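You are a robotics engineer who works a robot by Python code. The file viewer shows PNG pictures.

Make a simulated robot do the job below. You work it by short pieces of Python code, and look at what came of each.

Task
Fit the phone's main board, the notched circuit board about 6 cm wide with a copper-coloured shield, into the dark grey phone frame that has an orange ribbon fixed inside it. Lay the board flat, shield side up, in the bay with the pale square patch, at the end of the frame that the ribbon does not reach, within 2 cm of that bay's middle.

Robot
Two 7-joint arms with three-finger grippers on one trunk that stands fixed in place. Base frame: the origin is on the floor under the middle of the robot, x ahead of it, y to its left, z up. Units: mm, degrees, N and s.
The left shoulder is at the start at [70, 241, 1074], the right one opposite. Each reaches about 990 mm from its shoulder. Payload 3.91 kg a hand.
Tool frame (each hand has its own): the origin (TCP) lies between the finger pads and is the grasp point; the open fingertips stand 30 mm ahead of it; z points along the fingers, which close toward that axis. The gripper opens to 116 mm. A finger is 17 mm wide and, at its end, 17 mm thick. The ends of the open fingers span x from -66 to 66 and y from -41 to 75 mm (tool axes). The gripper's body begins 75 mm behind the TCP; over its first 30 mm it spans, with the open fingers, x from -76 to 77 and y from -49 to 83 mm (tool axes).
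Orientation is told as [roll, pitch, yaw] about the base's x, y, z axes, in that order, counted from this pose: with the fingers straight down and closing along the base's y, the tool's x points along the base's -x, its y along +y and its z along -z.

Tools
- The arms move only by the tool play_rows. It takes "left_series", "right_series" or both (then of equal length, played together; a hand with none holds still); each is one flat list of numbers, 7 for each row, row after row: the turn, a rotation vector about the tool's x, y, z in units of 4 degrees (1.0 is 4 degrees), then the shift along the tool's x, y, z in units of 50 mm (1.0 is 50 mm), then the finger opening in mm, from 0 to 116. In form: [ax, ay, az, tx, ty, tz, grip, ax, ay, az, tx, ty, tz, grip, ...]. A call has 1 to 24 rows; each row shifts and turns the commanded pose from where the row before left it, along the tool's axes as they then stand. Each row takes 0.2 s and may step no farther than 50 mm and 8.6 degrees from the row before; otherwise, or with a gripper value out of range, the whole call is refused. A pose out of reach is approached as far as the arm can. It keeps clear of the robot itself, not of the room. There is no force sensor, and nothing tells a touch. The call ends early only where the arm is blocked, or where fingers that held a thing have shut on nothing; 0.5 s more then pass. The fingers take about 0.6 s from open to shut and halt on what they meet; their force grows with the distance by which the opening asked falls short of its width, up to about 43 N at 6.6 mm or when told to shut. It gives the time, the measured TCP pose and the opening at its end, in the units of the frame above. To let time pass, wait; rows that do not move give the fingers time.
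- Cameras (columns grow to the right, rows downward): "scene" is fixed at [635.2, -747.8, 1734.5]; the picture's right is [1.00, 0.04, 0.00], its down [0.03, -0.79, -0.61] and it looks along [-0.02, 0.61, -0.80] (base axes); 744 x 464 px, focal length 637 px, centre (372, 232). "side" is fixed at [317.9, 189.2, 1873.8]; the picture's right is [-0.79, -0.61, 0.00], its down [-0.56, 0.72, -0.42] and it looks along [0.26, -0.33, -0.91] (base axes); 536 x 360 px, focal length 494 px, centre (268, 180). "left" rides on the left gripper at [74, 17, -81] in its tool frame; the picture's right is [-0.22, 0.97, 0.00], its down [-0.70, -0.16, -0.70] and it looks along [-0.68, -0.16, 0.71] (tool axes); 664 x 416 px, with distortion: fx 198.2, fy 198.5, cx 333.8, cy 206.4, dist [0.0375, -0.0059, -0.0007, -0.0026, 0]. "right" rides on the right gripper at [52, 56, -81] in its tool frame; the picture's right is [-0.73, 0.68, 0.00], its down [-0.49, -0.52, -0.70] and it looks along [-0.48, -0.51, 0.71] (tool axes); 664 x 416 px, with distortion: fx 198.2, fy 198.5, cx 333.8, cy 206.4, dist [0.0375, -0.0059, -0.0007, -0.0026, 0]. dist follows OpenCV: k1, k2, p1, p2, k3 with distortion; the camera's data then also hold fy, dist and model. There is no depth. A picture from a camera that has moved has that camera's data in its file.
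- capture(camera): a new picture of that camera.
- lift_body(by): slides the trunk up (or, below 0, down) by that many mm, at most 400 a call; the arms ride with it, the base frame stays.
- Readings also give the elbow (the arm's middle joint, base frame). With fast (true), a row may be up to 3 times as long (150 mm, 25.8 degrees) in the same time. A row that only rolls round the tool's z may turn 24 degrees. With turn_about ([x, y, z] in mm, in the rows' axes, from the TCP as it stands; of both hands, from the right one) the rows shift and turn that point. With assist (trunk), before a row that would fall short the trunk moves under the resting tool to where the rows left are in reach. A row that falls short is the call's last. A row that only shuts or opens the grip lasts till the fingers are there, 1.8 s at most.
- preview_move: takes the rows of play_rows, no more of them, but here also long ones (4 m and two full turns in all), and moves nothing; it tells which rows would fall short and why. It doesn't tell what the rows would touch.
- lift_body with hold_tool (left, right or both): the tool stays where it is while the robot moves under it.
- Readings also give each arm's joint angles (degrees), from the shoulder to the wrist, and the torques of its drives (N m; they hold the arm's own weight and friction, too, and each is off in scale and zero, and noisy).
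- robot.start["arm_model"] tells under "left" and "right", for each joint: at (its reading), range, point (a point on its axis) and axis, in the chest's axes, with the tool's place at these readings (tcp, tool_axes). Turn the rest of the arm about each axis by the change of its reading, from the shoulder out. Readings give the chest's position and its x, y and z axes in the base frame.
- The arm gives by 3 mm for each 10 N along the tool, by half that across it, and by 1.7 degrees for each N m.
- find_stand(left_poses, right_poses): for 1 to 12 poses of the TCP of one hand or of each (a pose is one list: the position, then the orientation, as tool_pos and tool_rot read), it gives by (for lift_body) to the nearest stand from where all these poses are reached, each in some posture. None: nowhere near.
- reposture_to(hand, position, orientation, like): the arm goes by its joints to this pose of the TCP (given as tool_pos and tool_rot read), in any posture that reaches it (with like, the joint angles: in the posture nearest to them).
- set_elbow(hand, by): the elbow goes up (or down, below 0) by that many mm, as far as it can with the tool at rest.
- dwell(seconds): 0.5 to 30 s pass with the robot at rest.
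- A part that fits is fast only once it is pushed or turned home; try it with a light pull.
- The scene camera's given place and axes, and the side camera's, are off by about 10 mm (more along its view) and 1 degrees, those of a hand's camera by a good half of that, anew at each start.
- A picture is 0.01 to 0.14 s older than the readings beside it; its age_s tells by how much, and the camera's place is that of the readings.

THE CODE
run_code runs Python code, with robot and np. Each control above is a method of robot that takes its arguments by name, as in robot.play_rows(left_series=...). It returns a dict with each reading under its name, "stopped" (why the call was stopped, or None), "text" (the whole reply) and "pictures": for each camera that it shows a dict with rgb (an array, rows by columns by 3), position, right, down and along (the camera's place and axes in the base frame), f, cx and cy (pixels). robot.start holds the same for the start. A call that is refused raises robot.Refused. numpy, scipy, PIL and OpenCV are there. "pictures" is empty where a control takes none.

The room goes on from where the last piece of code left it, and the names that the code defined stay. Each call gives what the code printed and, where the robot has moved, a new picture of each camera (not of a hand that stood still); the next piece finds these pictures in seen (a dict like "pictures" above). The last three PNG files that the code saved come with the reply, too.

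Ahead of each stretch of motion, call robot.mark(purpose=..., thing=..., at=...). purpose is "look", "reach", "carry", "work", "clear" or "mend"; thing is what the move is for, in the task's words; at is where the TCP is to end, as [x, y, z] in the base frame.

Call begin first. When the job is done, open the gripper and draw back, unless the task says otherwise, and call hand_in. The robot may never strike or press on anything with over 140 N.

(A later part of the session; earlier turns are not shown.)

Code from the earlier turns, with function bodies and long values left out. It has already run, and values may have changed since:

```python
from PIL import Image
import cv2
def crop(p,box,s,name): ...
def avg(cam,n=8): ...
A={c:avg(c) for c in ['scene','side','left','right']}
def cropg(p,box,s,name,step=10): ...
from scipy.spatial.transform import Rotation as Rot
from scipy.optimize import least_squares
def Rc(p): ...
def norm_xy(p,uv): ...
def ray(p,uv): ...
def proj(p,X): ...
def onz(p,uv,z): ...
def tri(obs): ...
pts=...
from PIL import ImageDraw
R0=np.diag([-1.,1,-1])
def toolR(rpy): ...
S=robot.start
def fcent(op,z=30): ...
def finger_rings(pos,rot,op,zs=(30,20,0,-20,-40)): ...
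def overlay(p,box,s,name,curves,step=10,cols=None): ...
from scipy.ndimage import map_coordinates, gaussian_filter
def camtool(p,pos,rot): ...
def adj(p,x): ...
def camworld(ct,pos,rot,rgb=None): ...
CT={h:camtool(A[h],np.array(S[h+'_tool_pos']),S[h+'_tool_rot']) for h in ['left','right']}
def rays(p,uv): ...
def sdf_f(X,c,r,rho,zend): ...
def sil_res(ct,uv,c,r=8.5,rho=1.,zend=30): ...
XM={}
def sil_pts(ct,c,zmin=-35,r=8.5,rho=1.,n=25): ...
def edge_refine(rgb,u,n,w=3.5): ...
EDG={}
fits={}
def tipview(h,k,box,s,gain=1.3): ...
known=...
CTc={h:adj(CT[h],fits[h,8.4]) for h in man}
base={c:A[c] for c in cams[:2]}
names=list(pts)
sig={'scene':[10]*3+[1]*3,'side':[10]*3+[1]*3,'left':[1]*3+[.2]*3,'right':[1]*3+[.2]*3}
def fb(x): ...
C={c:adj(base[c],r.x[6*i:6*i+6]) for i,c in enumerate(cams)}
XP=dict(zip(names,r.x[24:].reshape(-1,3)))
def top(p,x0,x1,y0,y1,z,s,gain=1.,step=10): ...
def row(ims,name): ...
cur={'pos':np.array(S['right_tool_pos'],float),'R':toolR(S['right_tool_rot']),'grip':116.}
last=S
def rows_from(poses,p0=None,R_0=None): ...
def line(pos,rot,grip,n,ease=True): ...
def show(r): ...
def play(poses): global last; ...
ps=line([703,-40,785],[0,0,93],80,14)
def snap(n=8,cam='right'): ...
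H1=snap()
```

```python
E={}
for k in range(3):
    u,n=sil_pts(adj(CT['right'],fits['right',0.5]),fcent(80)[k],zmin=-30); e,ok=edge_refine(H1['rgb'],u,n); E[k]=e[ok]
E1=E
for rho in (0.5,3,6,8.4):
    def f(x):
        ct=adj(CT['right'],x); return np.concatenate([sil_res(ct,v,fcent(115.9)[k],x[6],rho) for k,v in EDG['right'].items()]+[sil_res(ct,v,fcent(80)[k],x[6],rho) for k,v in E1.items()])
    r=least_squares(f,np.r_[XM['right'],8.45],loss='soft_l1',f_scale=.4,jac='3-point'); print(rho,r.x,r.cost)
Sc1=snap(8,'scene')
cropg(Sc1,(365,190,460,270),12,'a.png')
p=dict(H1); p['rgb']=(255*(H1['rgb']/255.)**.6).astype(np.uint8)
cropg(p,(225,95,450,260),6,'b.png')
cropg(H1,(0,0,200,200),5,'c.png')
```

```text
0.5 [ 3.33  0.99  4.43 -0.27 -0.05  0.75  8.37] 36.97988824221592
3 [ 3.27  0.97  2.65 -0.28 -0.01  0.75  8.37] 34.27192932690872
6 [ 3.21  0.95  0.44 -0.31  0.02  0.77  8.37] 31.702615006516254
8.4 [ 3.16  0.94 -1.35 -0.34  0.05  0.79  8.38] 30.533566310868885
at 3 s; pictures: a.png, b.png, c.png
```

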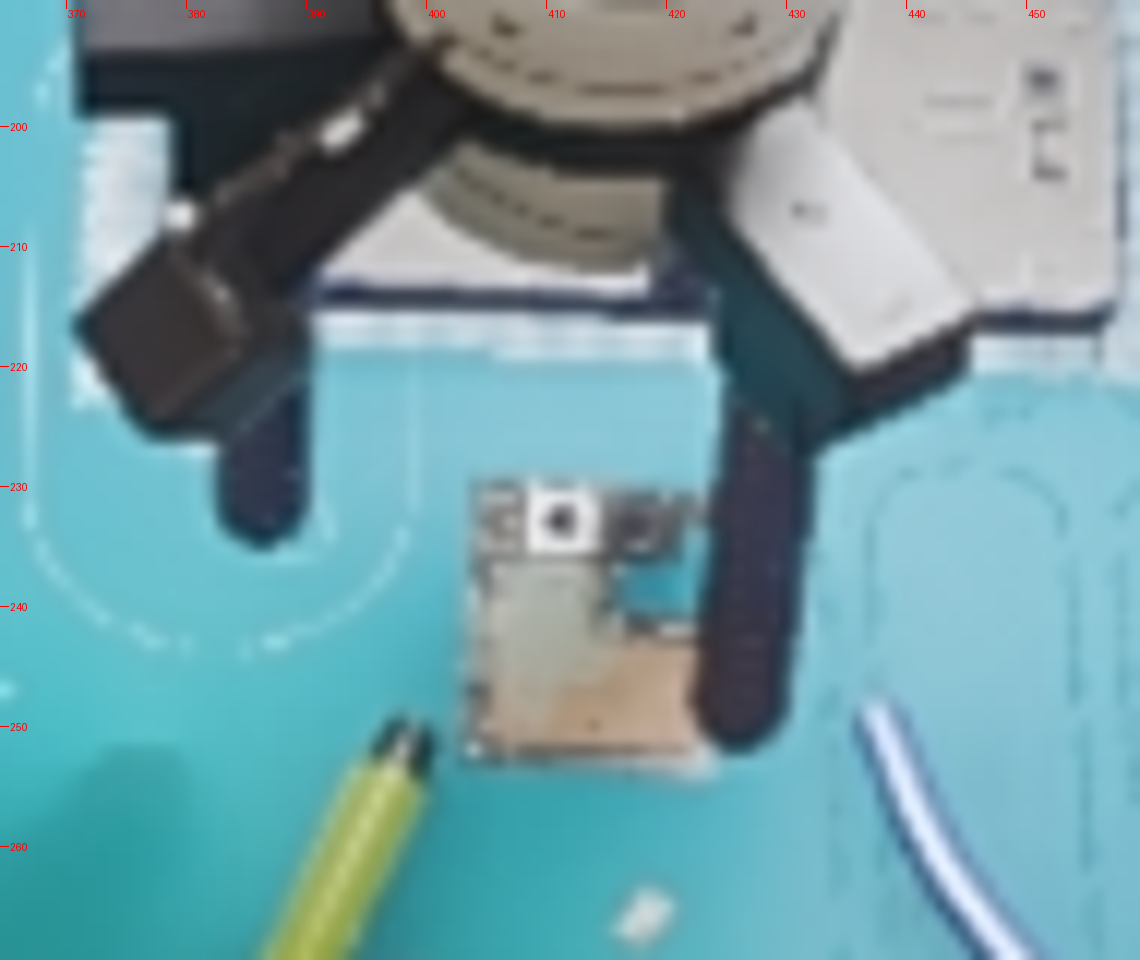

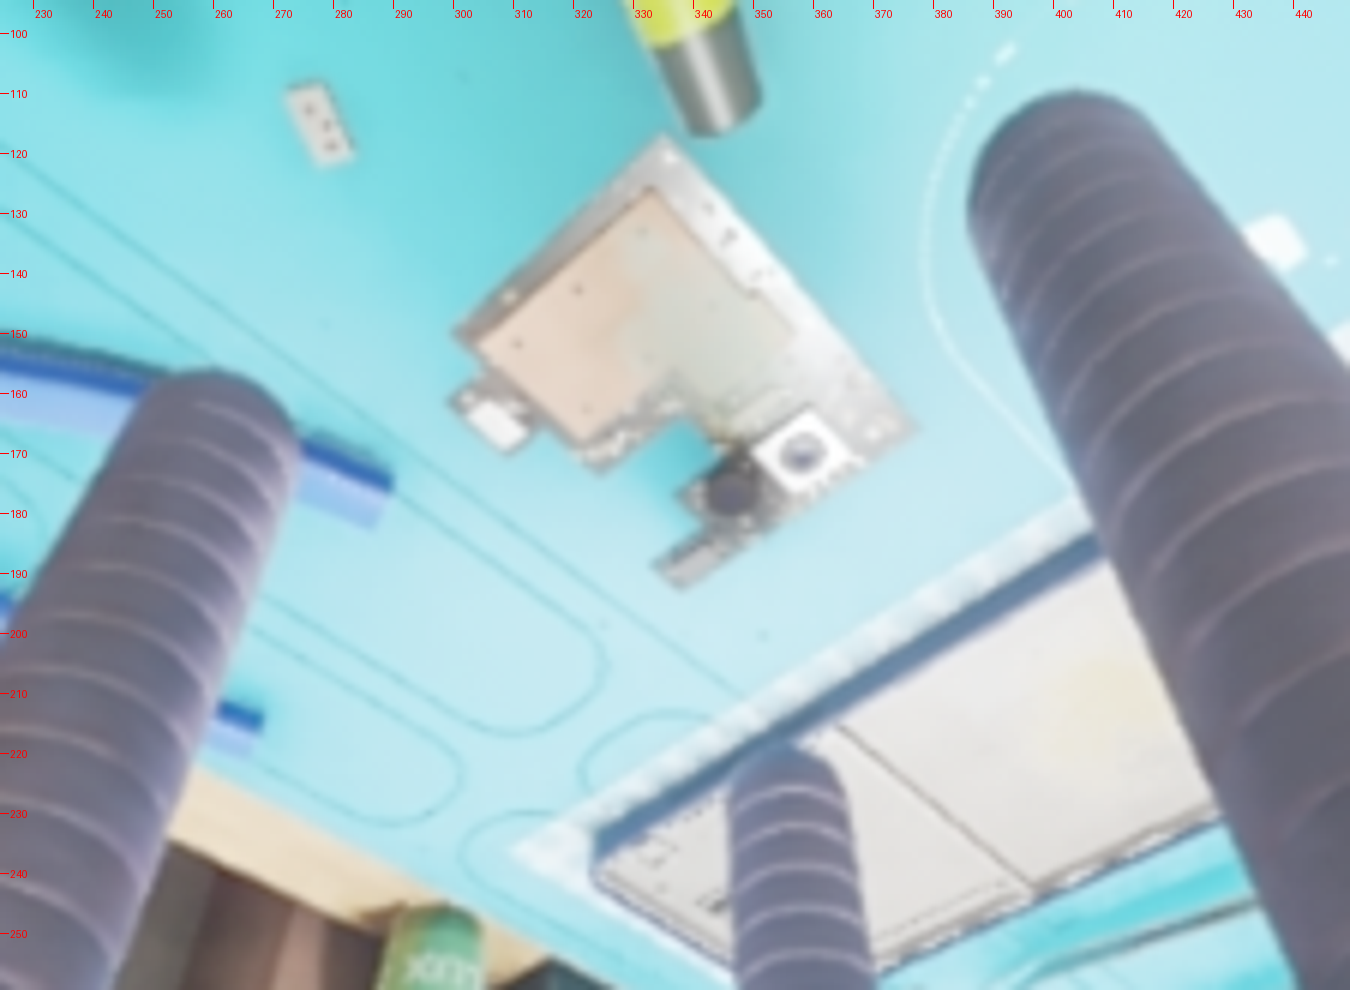

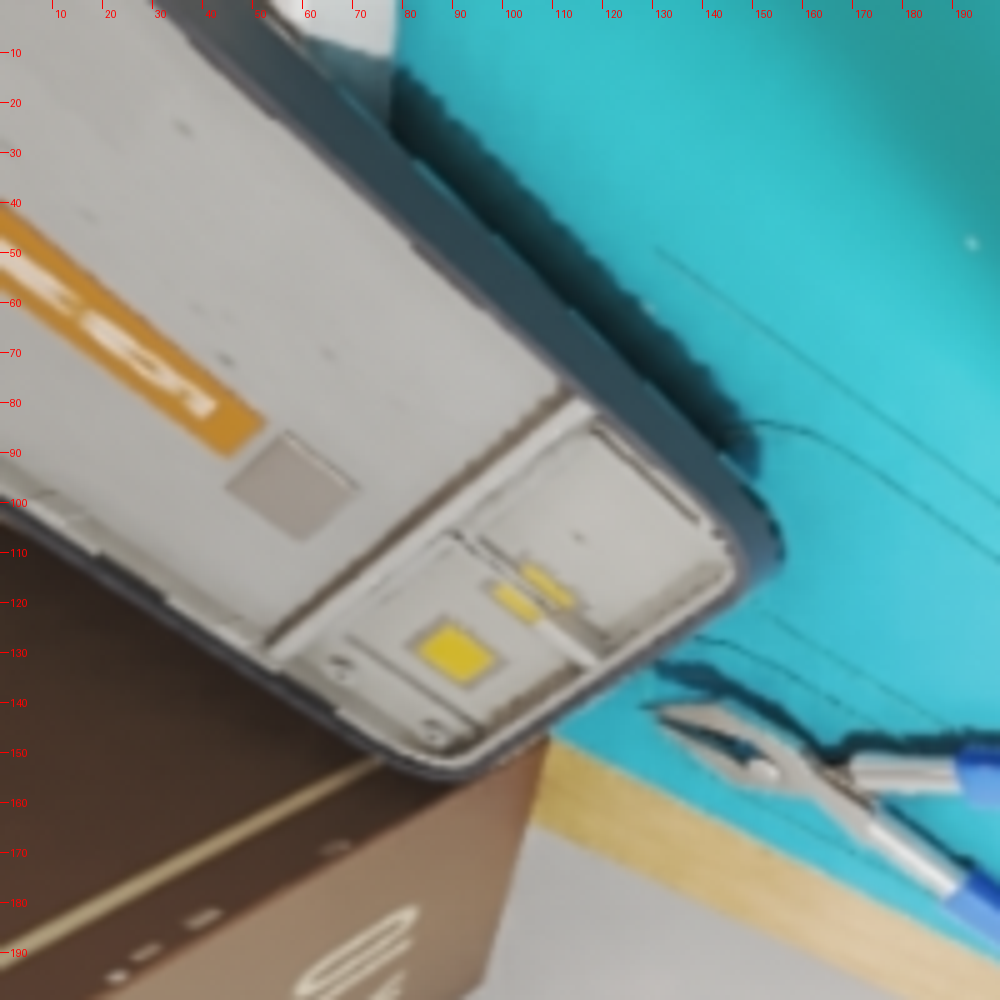

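```python
CTc['right']=adj(CT['right'],np.array([3.16,0.94,-1.35,-0.34,0.05,0.79]))
def recam(H):
    q=camworld(CTc['right'],H['tp'],H['tr'],H['rgb']); q.update(tp=H['tp'],tr=H['tr'],op=H['op']); return q
H1=recam(H1)
base['right']=camworld(CTc['right'],np.array(S['right_tool_pos']),S['right_tool_rot'],A['right']['rgb'])
for k,uv in dict(lens=(358.2,170),b_c1=(378.3,165.8),b_c2=(335.2,116.7),b_c3=(299.6,150),b_arm=(338,193),b_tab=(307.2,165.5),bit=(277.9,115),speck=(193.9,48.2),gold1=(91,130.1)).items(): pts[k]['H1']=uv
pts['dot1']=dict(scene=(425.9,223.9),H1=(351.6,200.3),side=(172,234.8))
pts['hole']=dict(scene=(413.9,249.8),H1=(320.8,142.7))
g=H1['rgb'][30:52,430:452,0].astype(float); i=np.unravel_index(gaussian_filter(g,1).argmax(),g.shape); print(i)
pts['dot2']=dict(scene=(365,246.9),H1=(430+i[1],30+i[0]))
base['H1']=H1; sig['H1']=[.7]*3+[.2]*3; cams=['scene','side','left','right','H1']
F=fcent(80,21.5)@toolR(H1['tr']).T+H1['tp']
known=known[:7]+[('scene',F[0],(386.5,231.1)),('scene',F[2],(426,248.1))]
matpts=['circ','speck','speck2','zero','dot1','dot2']
def bundle():
    global C,XP,names
    names=list(pts); nc=6*len(cams)
    X0=np.array([XP[k] if k in XP else tri([(C.get(c,base[c]),uv) for c,uv in pts[k].items()])[0] for k in names])
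    idx={c:[i for i,k in enumerate(names) if c in pts[k]] for c in cams}; UV={c:np.array([pts[names[i]][c] for i in idx[c]]) for c in cams}
    mi=[names.index(k) for k in matpts]
    def fb(x):
        Cc={c:adj(base[c],x[6*i:6*i+6]) for i,c in enumerate(cams)}; X=x[nc:].reshape(-1,3); r=[]
        for i,c in enumerate(cams): r+=list(x[6*i:6*i+6]/sig[c])
        for c in cams: r+=list((proj(Cc[c],X[idx[c]])-UV[c]).ravel()/.4)
        r+=list((X[mi,2]-X[mi,2].mean())/.1)
        for c,Xk,uv in known: r+=list((proj(Cc[c],Xk)[0]-uv)/.6)
        return np.array(r)
    r=least_squares(fb,np.r_[np.zeros(nc),X0.ravel()],loss='soft_l1')
    print(r.x[:nc].reshape(-1,6),r.fun[nc:].std(), r.fun[-2*len(known):])
    C={c:adj(base[c],r.x[6*i:6*i+6]) for i,c in enumerate(cams)}; XP=dict(zip(names,r.x[nc:].reshape(-1,3)))
bundle()
for k in names: print(k,XP[k])
row([top(C['H1'],660,770,-80,40,705.5,8)],'b.png')
```

```text
(np.int64(9), np.int64(10))
[[-0.53 -4.22  3.12 -1.16 -0.41 -1.21]
 [-7.33 -2.04  4.34  0.06  0.18  0.42]
 [ 0.89 -0.1   0.43  0.   -0.23  0.08]
 [ 0.22  0.02  0.07 -0.1  -0.07 -0.03]
 [-0.48  0.34 -0.03  0.03  0.08  0.05]] 0.584400936815035 [-0.58 -0.56 -0.31  0.45 -0.06 -0.06  0.33 -0.12 -0.12 -0.55  0.57  0.03  0.28  0.15  0.57 -0.05  1.19  0.02]
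lens [706.28  -0.21 707.62]
b_c1 [691.64  10.93 704.4 ]
b_c2 [689.55 -46.71 703.76]
b_c3 [729.6  -49.17 705.13]
b_arm [739.66   8.12 704.86]
b_tab [735.68 -35.36 706.34]
bit [718.43 -77.74 705.51]
ribw [ 781.59 -211.54  721.45]
ribend [ 770.04 -239.42  721.85]
gold1 [ 810.44 -160.24  721.68]
gold2 [ 738.62 -224.27  721.82]
gold3 [ 790.27 -257.32  722.94]
boxc [ 663.25 -184.03  716.03]
boxm [ 664.93 -269.4   714.83]
boxm2 [ 837.28 -266.61  715.73]
boxc3 [ 838.78 -347.4   718.32]
circ [662.94   0.61 704.09]
sdtip [ 637.66 -154.07  710.39]
sdneck [ 649.33 -124.1   711.19]
speck [ 722.58 -134.08  704.1 ]
speck2 [ 641.83 -333.11  704.09]
zero [ 575.   -320.19  704.09]
fp [ 620.82 -409.07  717.46]
conn [ 534.9  -295.81  705.4 ]
yel [ 711.74 -432.69  714.5 ]
ribl [ 605.51 -293.67  705.73]
green [849.27  43.23 756.05]
cap [689.82 224.42 709.14]
tube [645.8  362.08 720.74]
tw1 [630.41 196.18 706.73]
tw2 [655.66 153.73 708.57]
dot1 [736.84  25.98 704.09]
hole [710.58 -41.96 708.6 ]
dot2 [614.91 -33.96 704.09]
at 3 s; pictures: b.png
```

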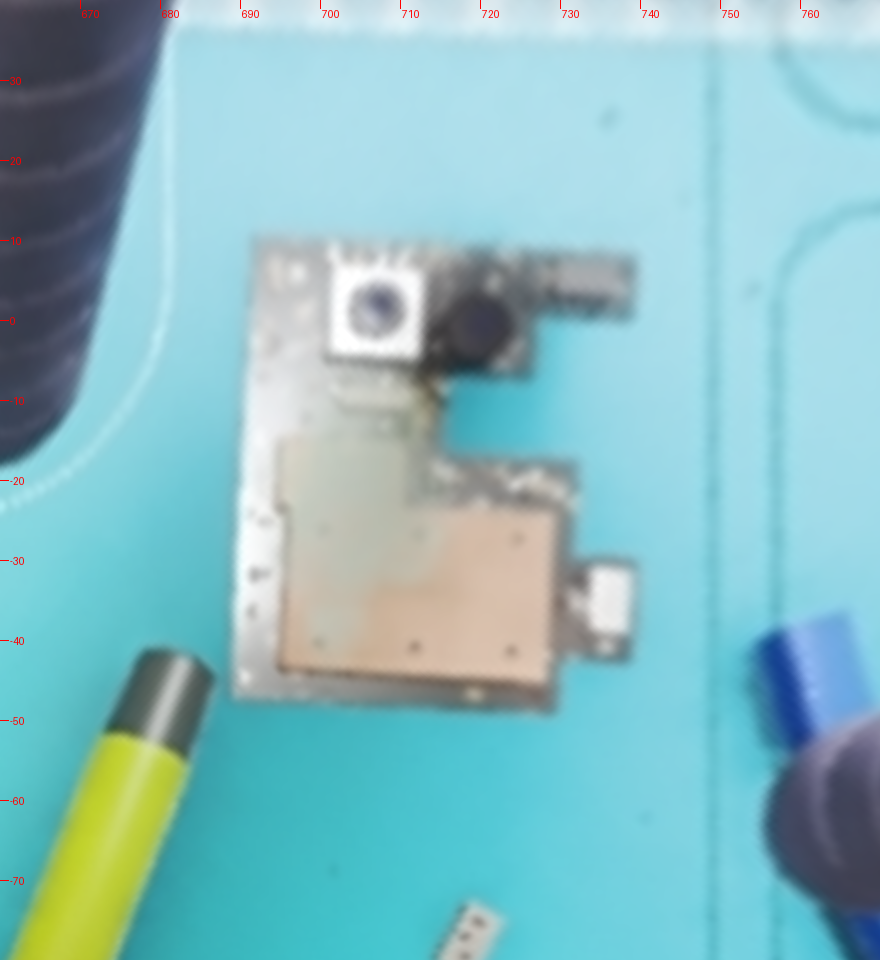

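```python
OUT=np.array([(689,-47.3),(729.7,-49.3),(730,-42.5),(739,-42.8),(739.6,-30),(732,-29.5),(732.3,-17.7),(715.3,-17),(715.8,-6.7),(726.5,-7.2),(727,0.4),(739.4,0),(739.7,8.5),(691.5,10.7)])
m=cv2.moments(OUT.astype(np.float32)); COM=np.array([m['m10'],m['m01']])/m['m00']; print(COM)
def near(P):
    a=OUT; b=np.roll(OUT,-1,0); ab=b-a
    t=np.clip(((P[...,None,:]-a)*ab).sum(-1)/(ab*ab).sum(-1),0,1); Q=a+t[...,None]*ab
    d=np.linalg.norm(P[...,None,:]-Q,axis=-1); i=d.argmin(-1)
    return np.take_along_axis(d,i[...,None],-1)[...,0],np.take_along_axis(Q,i[...,None,None],-2)[...,0,:]
def cr(a,b): return a[...,0]*b[...,1]-a[...,1]*b[...,0]
G=np.stack(np.meshgrid(np.arange(695,730,.5),np.arange(-40,5,.5)),-1).reshape(-1,2)
GP=np.stack(np.meshgrid(np.arange(685,745,1.),np.arange(-52,14,1.)),-1).reshape(-1,2)
RES={}
for re in (4.5,8.5):
    res=[]
    for psi in range(0,120,3):
        D=np.array([[np.cos(a),np.sin(a)] for a in np.radians(psi+np.array([90,210,330]))])
        rr=np.full((len(G),3),60.)
        for it in range(40):
            d,Q=near(G[:,None,:]+rr[...,None]*D); rr=np.maximum(rr-(d-re),0)
        ok=np.where((np.ptp(rr,axis=1)<.7)&(abs(d-re).max(1)<.1))[0]; best=None
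        for i in ok:
            Pf=G[i]+rr[i][:,None]*D; n=(Q[i]-Pf)/re
            f=GP[:,None,:]-Q[i]; f/=np.linalg.norm(f,axis=-1,keepdims=True)+1e-9
            w=np.stack([cr(f[:,1],f[:,2]),cr(f[:,2],f[:,0]),cr(f[:,0],f[:,1])],1)
            ang=np.degrees(np.arccos(np.clip((f*n).sum(-1),-1,1))).max(1); ang[w.min(1)<.3]=99
            T=Q[i]; marg=min(cr(T[(k+1)%3]-T[k],COM-T[k])/np.linalg.norm(T[(k+1)%3]-T[k]) for k in range(3))
            c=(ang.min(),psi,G[i],2*(rr[i].mean()-8.5),marg,T)
            if best is None or c[0]<best[0]: best=c
        if best: res.append(best); print(re,psi,'ang %.0f'%best[0],best[2],'op %.1f marg %.1f'%best[3:5],np.round(best[5]).astype(int).tolist())
    RES[re]=res
```

```text
[711.46 -20.22]
4.5 0 ang 10 [714.5 -20. ] op 51.1 marg 11.5 [[714, 10], [689, -37], [739, -37]]
4.5 3 ang 14 [713.5 -19.5] op 51.0 marg 12.5 [[712, 10], [689, -38], [739, -35]]
4.5 6 ang 17 [712.5 -19.5] op 51.5 marg 13.5 [[709, 10], [689, -40], [739, -33]]
4.5 9 ang 21 [711.5 -20. ] op 52.5 marg 14.4 [[706, 10], [689, -42], [739, -32]]
4.5 12 ang 24 [710.5 -20. ] op 53.3 marg 13.9 [[703, 10], [689, -43], [740, -31]]
4.5 15 ang 26 [709.5 -19. ] op 53.4 marg 13.3 [[700, 10], [689, -44], [740, -30]]
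4.5 18 ang 31 [706.  -14.5] op 45.6 marg 8.4 [[696, 10], [689, -38], [732, -21]]
4.5 21 ang 35 [705.  -14.5] op 46.9 marg 8.1 [[693, 11], [689, -40], [732, -19]]
4.5 24 ang 34 [704.  -15.5] op 49.1 marg 8.7 [[692, 11], [689, -42], [732, -19]]
4.5 27 ang 35 [703.  -16.5] op 50.4 marg 9.2 [[692, 11], [689, -45], [732, -18]]
4.5 30 ang 33 [703.5 -22. ] op 49.8 marg 10.5 [[691, 7], [689, -47], [732, -22]]
4.5 33 ang 36 [704.5 -22.5] op 48.2 marg 10.5 [[691, 5], [690, -47], [732, -21]]
4.5 36 ang 33 [705. -23.] op 46.2 marg 10.3 [[691, 2], [692, -47], [732, -20]]
4.5 39 ang 29 [706. -23.] op 45.1 marg 10.7 [[691, 1], [695, -48], [732, -18]]
4.5 42 ang 27 [707.  -23.5] op 43.9 marg 10.2 [[691, -1], [698, -48], [732, -18]]
4.5 45 ang 28 [707.5 -23.5] op 42.7 marg 9.5 [[691, -3], [700, -48], [732, -18]]
4.5 48 ang 28 [708. -24.] op 41.3 marg 8.6 [[691, -5], [702, -48], [732, -18]]
4.5 51 ang 28 [708.5 -24.5] op 40.1 marg 7.8 [[691, -7], [704, -48], [732, -18]]
4.5 54 ang 29 [709. -25.] op 38.9 marg 6.9 [[691, -9], [706, -48], [732, -18]]
4.5 57 ang 39 [709.  -25.5] op 37.4 marg 5.9 [[691, -11], [708, -48], [732, -18]]
4.5 60 ang 40 [709.  -26.5] op 36.0 marg 4.6 [[690, -13], [709, -48], [732, -18]]
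4.5 63 ang 32 [715.5 -20. ] op 49.3 marg 9.8 [[691, -5], [717, -49], [739, 0]]
4.5 66 ang 20 [717. -20.] op 49.9 marg 9.0 [[691, -7], [721, -49], [739, 0]]
4.5 69 ang 20 [718. -20.] op 50.6 marg 8.6 [[691, -8], [724, -49], [739, 1]]
4.5 72 ang 24 [718.5 -20. ] op 51.5 marg 8.5 [[691, -10], [726, -49], [740, 3]]
4.5 75 ang 28 [719.5 -20.5] op 52.2 marg 8.6 [[691, -12], [729, -49], [740, 4]]
4.5 78 ang 24 [720.5 -20. ] op 53.5 marg 8.9 [[690, -13], [730, -49], [740, 6]]
4.5 81 ang 22 [721.  -17.5] op 54.6 marg 8.6 [[691, -12], [730, -49], [740, 8]]
4.5 84 ang 4 [720.5 -15.5] op 52.5 marg 5.2 [[691, -12], [735, -43], [740, 8]]
4.5 87 ang 8 [721.  -16.5] op 52.9 marg 6.2 [[690, -15], [737, -43], [740, 8]]
4.5 90 ang 10 [720.5 -17. ] op 52.6 marg 7.3 [[690, -17], [738, -43], [738, 9]]
4.5 93 ang 2 [721. -18.] op 53.1 marg 8.8 [[690, -20], [739, -43], [737, 9]]
4.5 96 ang 1 [720. -19.] op 52.8 marg 10.4 [[690, -23], [739, -43], [734, 9]]
4.5 99 ang 3 [720.  -19.5] op 52.8 marg 9.6 [[690, -25], [739, -43], [732, 9]]
4.5 102 ang 6 [719.5 -19.5] op 52.5 marg 9.4 [[690, -27], [739, -43], [730, 9]]
4.5 105 ang 6 [718.5 -20. ] op 52.3 marg 9.2 [[690, -29], [739, -43], [727, 9]]
4.5 108 ang 13 [718.  -20.5] op 52.1 marg 9.1 [[690, -31], [739, -43], [725, 9]]
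4.5 111 ang 15 [717. -20.] op 51.3 marg 9.7 [[690, -32], [739, -41], [722, 9]]
4.5 114 ang 11 [716.  -19.5] op 50.7 marg 10.4 [[690, -33], [739, -39], [719, 9]]
4.5 117 ang 9 [715. -20.] op 51.0 marg 11.0 [[690, -35], [739, -38], [717, 10]]
8.5 0 ang 10 [714.  -20.5] op 60.2 marg 11.2 [[714, 10], [689, -40], [739, -40]]
8.5 3 ang 14 [713. -20.] op 60.2 marg 12.4 [[711, 10], [689, -41], [739, -37]]
8.5 6 ang 18 [712.  -20.5] op 61.1 marg 13.5 [[708, 10], [689, -44], [739, -36]]
8.5 9 ang 22 [711. -20.] op 61.5 marg 13.4 [[704, 10], [689, -45], [739, -34]]
8.5 12 ang 26 [710.  -20.5] op 62.8 marg 12.7 [[701, 10], [689, -47], [739, -32]]
8.5 15 ang 18 [709.  -20.5] op 63.9 marg 12.4 [[698, 10], [689, -47], [740, -31]]
8.5 18 ang 11 [708.5 -20. ] op 64.5 marg 11.8 [[695, 11], [689, -47], [740, -30]]
8.5 21 ang 16 [706.5 -19. ] op 64.4 marg 10.7 [[692, 11], [689, -47], [740, -30]]
8.5 24 ang 28 [703. -17.] op 59.4 marg 11.3 [[692, 11], [689, -47], [732, -21]]
8.5 27 ang 8 [702.5 -18.5] op 60.2 marg 11.1 [[692, 11], [689, -47], [732, -20]]
8.5 30 ang 21 [702.5 -20. ] op 59.8 marg 10.8 [[692, 11], [689, -47], [732, -20]]
8.5 33 ang 35 [703.5 -21.5] op 58.3 marg 10.5 [[691, 10], [689, -47], [732, -19]]
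8.5 36 ang 35 [704.5 -22.5] op 56.2 marg 10.3 [[691, 7], [690, -47], [732, -18]]
8.5 39 ang 33 [705.5 -22.5] op 54.8 marg 10.6 [[691, 5], [693, -47], [732, -18]]
8.5 42 ang 30 [706. -23.] op 53.0 marg 11.2 [[691, 3], [696, -48], [732, -18]]
8.5 45 ang 29 [707.  -23.5] op 51.6 marg 10.7 [[691, 1], [699, -48], [732, -18]]
8.5 48 ang 30 [707.5 -23.5] op 50.2 marg 10.0 [[691, -1], [701, -48], [732, -18]]
8.5 51 ang 29 [708. -24.] op 48.9 marg 9.1 [[691, -4], [703, -48], [732, -18]]
8.5 54 ang 28 [708.5 -24.5] op 47.6 marg 8.2 [[691, -6], [706, -48], [732, -18]]
8.5 57 ang 15 [714. -19.] op 58.5 marg 10.3 [[691, 1], [712, -48], [739, 0]]
8.5 60 ang 10 [715. -19.] op 58.7 marg 9.3 [[691, -1], [715, -49], [739, 0]]
8.5 63 ang 15 [716.  -19.5] op 58.7 marg 8.7 [[691, -3], [718, -49], [739, 2]]
8.5 66 ang 18 [717.  -19.5] op 59.2 marg 8.0 [[691, -4], [721, -49], [740, 3]]
8.5 69 ang 22 [718. -20.] op 59.6 marg 7.8 [[691, -7], [724, -49], [740, 5]]
8.5 72 ang 25 [719.5 -19.5] op 60.9 marg 7.1 [[691, -8], [728, -49], [740, 7]]
8.5 75 ang 25 [720.  -19.5] op 62.1 marg 7.5 [[691, -10], [730, -49], [740, 8]]
8.5 78 ang 8 [721.  -18.5] op 63.1 marg 7.8 [[691, -11], [730, -49], [740, 8]]
8.5 81 ang 6 [721.5 -18. ] op 63.0 marg 8.5 [[691, -12], [730, -49], [740, 8]]
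8.5 84 ang 22 [721.5 -17. ] op 62.2 marg 9.1 [[690, -13], [730, -49], [740, 8]]
8.5 87 ang 7 [721.5 -16.5] op 61.6 marg 5.8 [[690, -15], [739, -43], [740, 8]]
8.5 90 ang 2 [721.5 -17. ] op 61.7 marg 7.3 [[690, -17], [739, -43], [740, 8]]
8.5 93 ang 4 [720.5 -18. ] op 61.3 marg 9.0 [[690, -20], [739, -43], [738, 9]]
8.5 96 ang 4 [720.  -18.5] op 61.0 marg 10.0 [[690, -23], [739, -43], [735, 9]]
8.5 99 ang 4 [720. -19.] op 60.9 marg 9.2 [[690, -25], [739, -43], [734, 9]]
8.5 102 ang 3 [719.  -19.5] op 60.6 marg 8.8 [[690, -28], [739, -43], [731, 9]]
8.5 105 ang 2 [718.5 -20. ] op 60.6 marg 8.5 [[690, -30], [739, -43], [728, 9]]
8.5 108 ang 1 [718.  -20.5] op 60.6 marg 8.3 [[690, -33], [739, -43], [726, 9]]
8.5 111 ang 5 [717.  -20.5] op 60.4 marg 8.8 [[690, -35], [739, -43], [723, 9]]
8.5 114 ang 11 [716.  -20.5] op 60.2 marg 9.4 [[689, -36], [739, -43], [720, 9]]
8.5 117 ang 10 [715.5 -20.5] op 60.1 marg 10.0 [[689, -39], [739, -41], [717, 10]]
at 3 s; pictures: none, as the robot has not moved
```

```python
robot.mark(purpose='reach',thing='main board',at=[720,-19,734])
play(line([720.7,-20.4,744],[0.2,-0.1,97],68,5))
H2=snap(); print(H2['tp'],H2['tr'])
def topf(H,z=705,box=(670,770,-75,35),s=9,zc=21.5,out=None):
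    im=top(H,*box,z,s); d=ImageDraw.Draw(im); T=lambda q:((q[0]-box[0])*s,(box[3]-q[1])*s)
    if out is not None: d.line([T(q) for q in np.r_[out,out[:1]]],fill='yellow')
    for c in fcent(H['op'],zc)@toolR(H['tr']).T+H['tp']:
        x,y=T(c); d.ellipse([x-8.5*s,y-8.5*s,x+8.5*s,y+8.5*s],outline='lime'); d.ellipse([x-2,y-2,x+2,y+2],fill='lime')
    x,y=T(H['tp']); d.ellipse([x-3,y-3,x+3,y+3],fill='red')
    return im
topf(H2,705.5,out=OUT).save('b.png')
cropg(H2,(230,90,450,240),6,'a.png')
```

```text
t 5.5
stopped None
right_tool_pos [718.6, -19.0, 745.2]
right_tool_rot [0.1, -0.1, 97.0]
right_opening 67.5
right_joint angles [109.6, -4.9, 28.9, 60.3, -13.7, -65.1, -45.5]
right_joint torques [29.03, 3.43, 4.51, -9.06, 0.53, -0.06, -0.35]
right_elbow [424.1, -194.8, 1171.3]
chest position [6.3, -0.3, 1074.7]
[719.49 -19.22 746.51] [-0.01 -0.12 97.05]
at 5 s; pictures: scene, right, side, b.png, a.png
```

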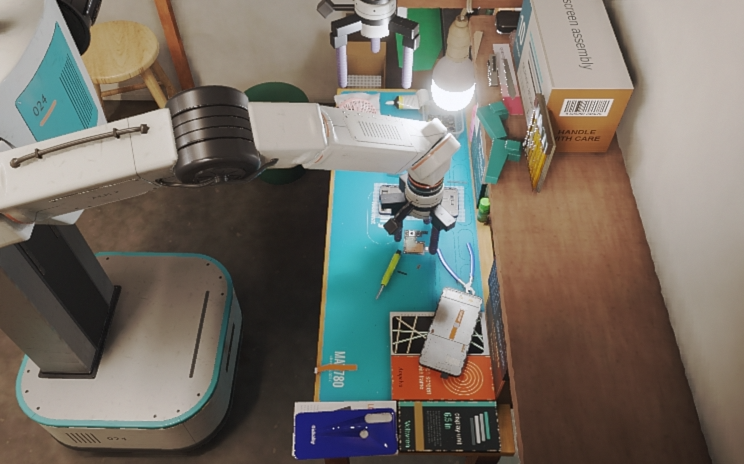

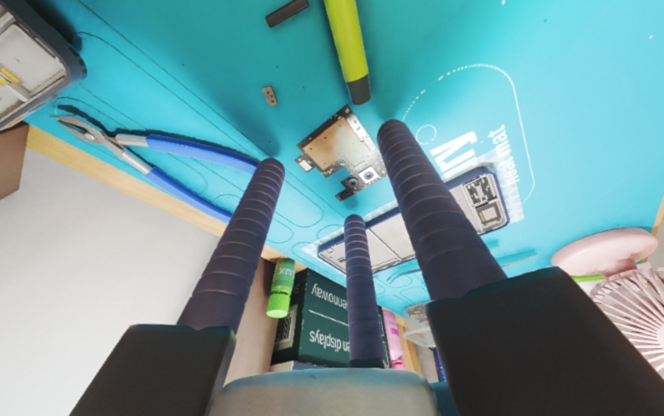

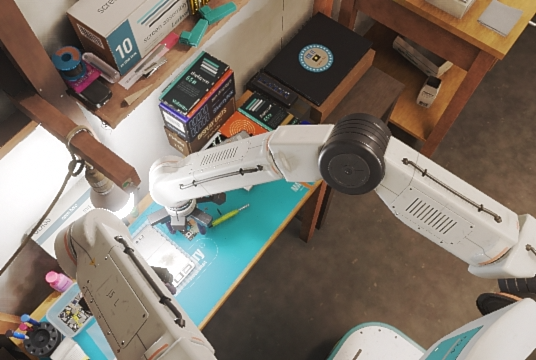

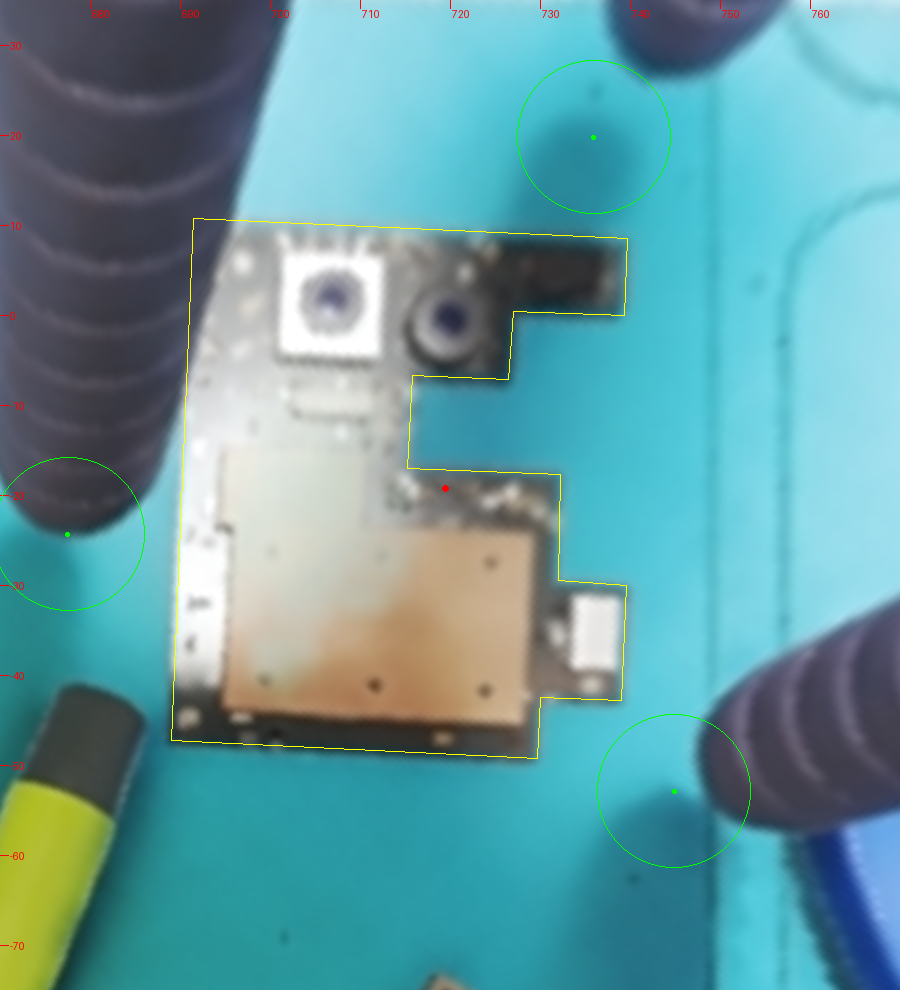

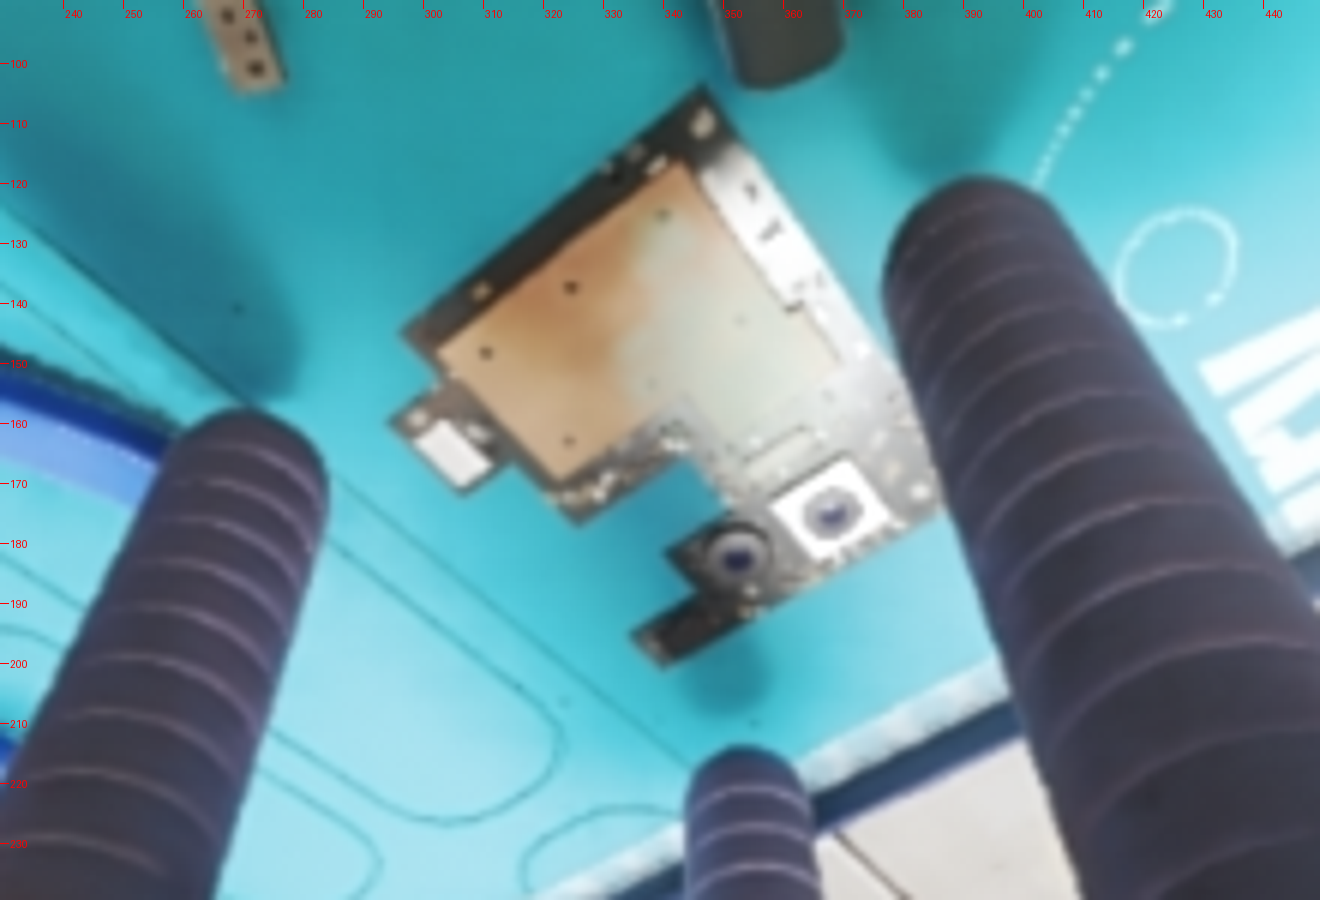

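```python
play(line([721.4,-20.0,732],[0.2,-0.1,97],68,3))
H3=snap(); print(H3['tp'],H3['tr'])
ZM=704.1
def rect(p,c,z,w=9,s=3):
    g=np.arange(-w,w+.01,1/s); X,Y=np.meshgrid(c[0]+g,c[1]+g); uv=proj(p,np.c_[X.ravel(),Y.ravel(),np.full(X.size,z)]).astype(np.float32)
    im=cv2.remap(p['rgb'].astype(np.float32).mean(2),uv[:,0].reshape(X.shape),uv[:,1].reshape(X.shape),cv2.INTER_CUBIC)
    return im-cv2.GaussianBlur(im,(0,0),2.5*s)
def match(ref,p,X,w=6,m=5,s=3):
    a=rect(ref,X,X[2],w,s); b=rect(p,X,X[2],w+m,s); r=cv2.matchTemplate(b,a,cv2.TM_CCOEFF_NORMED)
    j,i=np.unravel_index(r.argmax(),r.shape)
    if min(i,j)==0 or max(i,j)==r.shape[0]-1: return None,0
    di=.5*(r[j,i-1]-r[j,i+1])/(r[j,i-1]-2*r[j,i]+r[j,i+1]); dj=.5*(r[j-1,i]-r[j+1,i])/(r[j-1,i]-2*r[j,i]+r[j+1,i])
    return proj(p,X+np.array([(i+di)/s-m,(j+dj)/s-m,0]))[0],r.max()
MF=[onz(H2,uv,ZM) for uv in [(427,134),(440,150),(455,140),(470,133),(490,135),(500,127),(480,148),(503,3),(624,37),(304,226),(322,213),(290,236),(322,230),(269,141),(455,160)]]+[onz(H2,(270,96),ZM+1.2),onz(H2,(272,20),ZM+1.5)]
def locate(H,ref=H2,Fs=MF,verb=True):
    q=H
    for it in range(2):
        M=[(X,)+match(ref,q,X) for X in Fs]; M=[m for m in M if m[2]>.7]
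        X=np.array([m[0] for m in M]); U=np.array([m[1] for m in M])
        f=lambda x: np.r_[(proj(camworld(CTc['right'],x[:3],x[3:]),X)-U).ravel()/.2,(x[3:]-H['tr'])/.5]
        r=least_squares(f,np.r_[H['tp'],H['tr']],loss='soft_l1')
        q=camworld(CTc['right'],r.x[:3],r.x[3:],H['rgb']); q.update(tp=r.x[:3],tr=r.x[3:],op=H['op'])
    if verb: print('seen pose',r.x,len(M),'rms',r.fun.std()*.2,'tips above mat',(fcent(H['op'])@toolR(q['tr']).T+q['tp'])[:,2]-ZM)
    return q
H3l=locate(H3)
topf(H3l,705.5,out=OUT).save('b.png')
cropg(H3,(230,90,450,240),6,'a.png')
```

```text
t 6.3
stopped None
right_tool_pos [720.9, -18.6, 733.9]
right_tool_rot [0.2, -0.1, 96.9]
right_opening 67.5
right_joint angles [108.3, -5.1, 28.6, 59.4, -14.0, -64.5, -45.8]
right_joint torques [29.68, 3.09, 4.35, -8.28, 0.42, 0.07, -0.39]
right_elbow [426.5, -190.7, 1162.0]
chest position [6.4, -0.3, 1074.7]
[720.76 -17.93 734.39] [ 0.03 -0.14 97.03]
seen pose [719.71 -18.86 736.74  -0.04   0.41  96.82] 14 rms 0.6201783907572727 tips above mat [2.61 2.4  2.92]
at 6 s; pictures: scene, right, side, b.png, a.png
```

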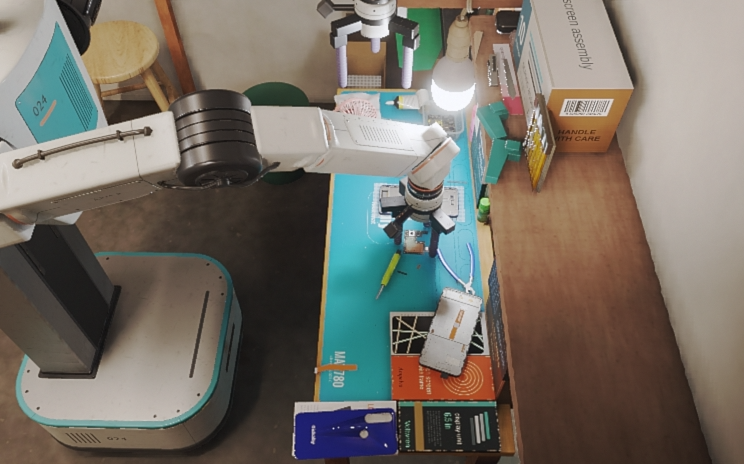

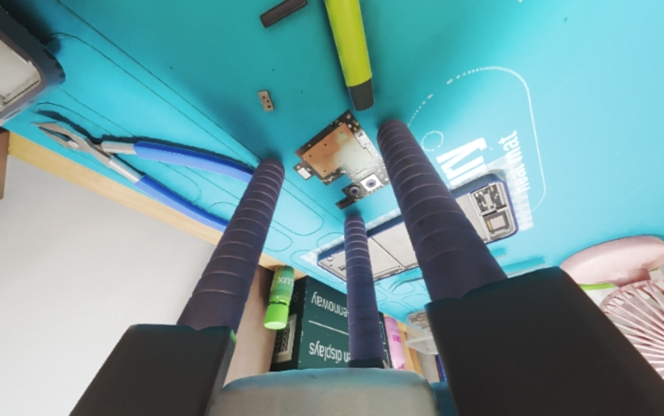

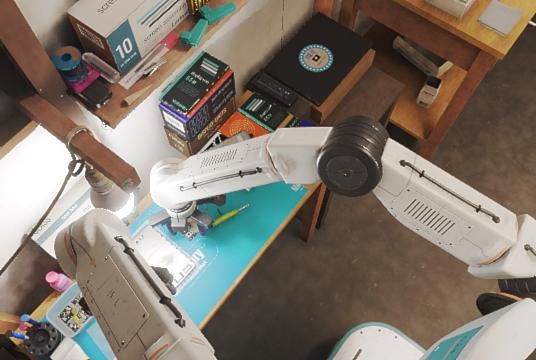

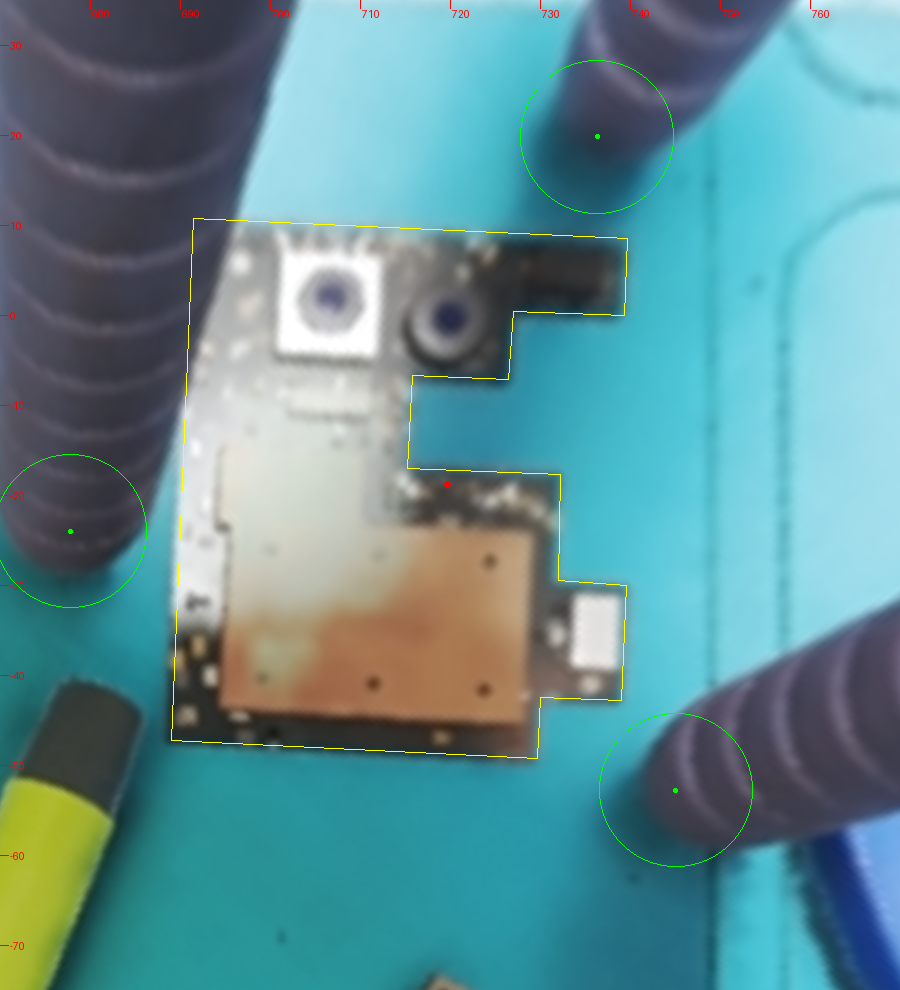

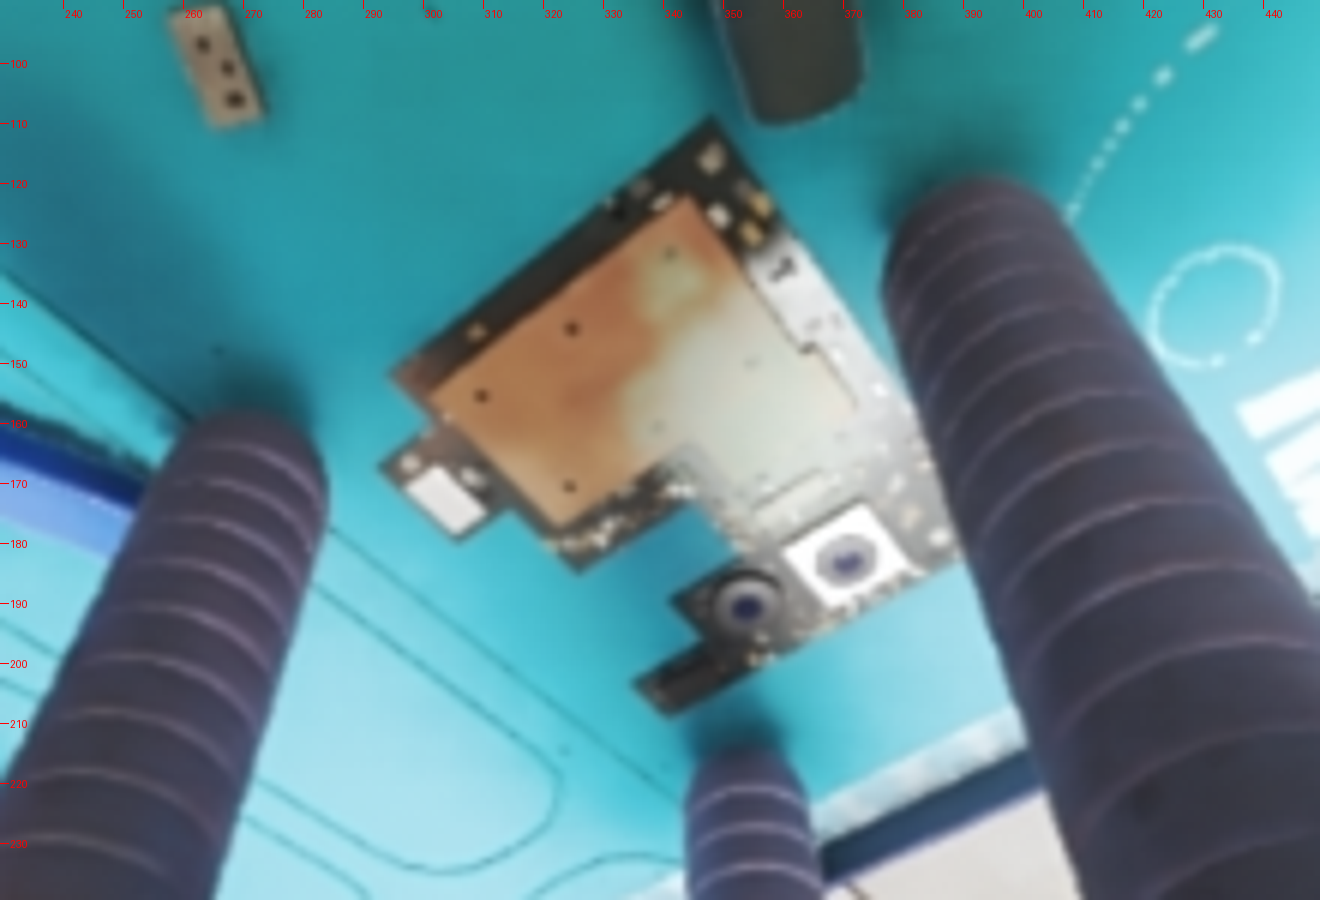

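```python
for X in MF:
    u,c=match(H2,H3l,X); print(X,c,None if u is None else u-proj(H3l,X)[0])
H1l=locate(H1); print(H1['tp'],H1['tr'])
def tq(n=10):
    T=[];Pz=[]
    for i in range(n):
        r=robot.capture(camera='right'); T.append(r.get('right_joint torques')); Pz.append(r.get('right_tool_pos'))
    return T,Pz
print(tq(3))
```

```text
[661.37   0.71 704.1 ] 0.84244984 [ 0.5  -0.22]
[659.25  17.36 704.1 ] 0.9053981 [-0.2   0.06]
[649.38  16.69 704.1 ] 0.9356502 [-0.17  0.11]
[640.81  18.14 704.1 ] 0.9677569 [0.13 0.1 ]
[631.76  27.96 704.1 ] 0.9584935 [ 0.01 -0.12]
[626.01  26.33 704.1 ] 0.97629863 [-0.09 -0.07]
[638.8  33.6 704.1] 0.9362638 [ 0.03 -0.13]
[614.36 -33.6  704.1 ] 0.97988564 [0.48 2.66]
[574.41  16.58 704.1 ] 0.20137875 [ 0.59 -9.54]
[786.77  11.12 704.1 ] 0.92121404 [-0.06  0.03]
[761.61   9.4  704.1 ] 0.92066455 [-0.04 -0.33]
[808.64  12.53 704.1 ] 0.9604925 [-0.13 -0.26]
[777.99  26.88 704.1 ] 0.94693136 [ 0.16 -0.28]
[741.31 -62.51 704.1 ] 0 None
[654.2   32.04 704.1 ] 0.9582365 [-0.5   0.01]
[718.62 -77.98 705.3 ] 0.8579377 [ 0.15 -0.39]
[693.06 -95.31 705.6 ] 0.8629572 [-0.5   0.66]
seen pose [703.65 -30.22 779.    -0.16   0.23  92.9 ] 7 rms 0.07885008516080934 tips above mat [44.77 44.8  45.14]
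[704.57 -30.21 778.19] [-0.35  0.15 92.93]
([None, None, None], [None, None, None])
at 6 s; pictures: none, as the robot has not moved
```

```python
MF2=[X for i,X in enumerate(MF) if i not in (7,8,13,16)]+[np.array(v) for v in [(632,-19,ZM),(655,-22,ZM),(612,10,ZM),(790,-60,ZM),(765,-130,ZM)]][:0]
BF=[np.array(v,float) for v in [(711.5,-41,706),(723.8,-41.7,706),(724.4,-27.4,706),(736,-35,706),(729,-48,705),(706.5,1.5,707.5),(690,-46,705)]]
q=locate(H3,H2,MF2); q=locate(H3,H2,MF2+BF)
for X in MF2+BF:
    u,c=match(H2,q,X); print(X,c,None if u is None else u-proj(q,X)[0])
locate(H1,H2,MF2+BF)
a=top(H2,590,840,-150,60,ZM,4); b=top(q,590,840,-150,60,ZM,4); row([a,b],'a.png')
```

```text
seen pose [719.94 -18.96 736.61  -0.     0.11  96.99] 13 rms 0.15925953394238457 tips above mat [2.51 2.44 2.58]
seen pose [719.96 -19.04 736.55  -0.02   0.    96.99] 20 rms 0.13353723667065803 tips above mat [2.44 2.46 2.46]
[661.37   0.71 704.1 ] 0.8271756 [ 0.17 -0.24]
[659.25  17.36 704.1 ] 0.90401393 [-0.36  0.11]
[649.38  16.69 704.1 ] 0.93640256 [-0.08  0.02]
[640.81  18.14 704.1 ] 0.9685951 [0.08 0.1 ]
[631.76  27.96 704.1 ] 0.9608062 [ 0.1  -0.13]
[626.01  26.33 704.1 ] 0.97868294 [-0.   -0.08]
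[638.8  33.6 704.1] 0.9359504 [ 0.1  -0.04]
[786.77  11.12 704.1 ] 0.9201837 [-0.18  0.15]
[761.61   9.4  704.1 ] 0.9232352 [ 0.07 -0.02]
[808.64  12.53 704.1 ] 0.9599096 [ 0.05 -0.03]
[777.99  26.88 704.1 ] 0.95511615 [ 0.16 -0.03]
[654.2   32.04 704.1 ] 0.96177673 [-0.48  0.16]
[718.62 -77.98 705.3 ] 0.87414616 [ 0.02 -0.14]
[711.5 -41.  706. ] 0.9334129 [ 0.02 -0.  ]
[723.8 -41.7 706. ] 0.9497035 [0.03 0.04]
[724.4 -27.4 706. ] 0.9683524 [-0.1   0.01]
[736. -35. 706.] 0.97936 [-0.09  0.06]
[729. -48. 705.] 0.9563462 [ 0.09 -0.02]
[706.5   1.5 707.5] 0.95350945 [-0.03 -0.09]
[690. -46. 705.] 0.83774585 [0.02 0.16]
seen pose [703.53 -30.2  778.91  -0.2    0.21  92.88] 13 rms 0.10484664436552577 tips above mat [44.64 44.74 45.05]
at 6 s; pictures: a.png
```

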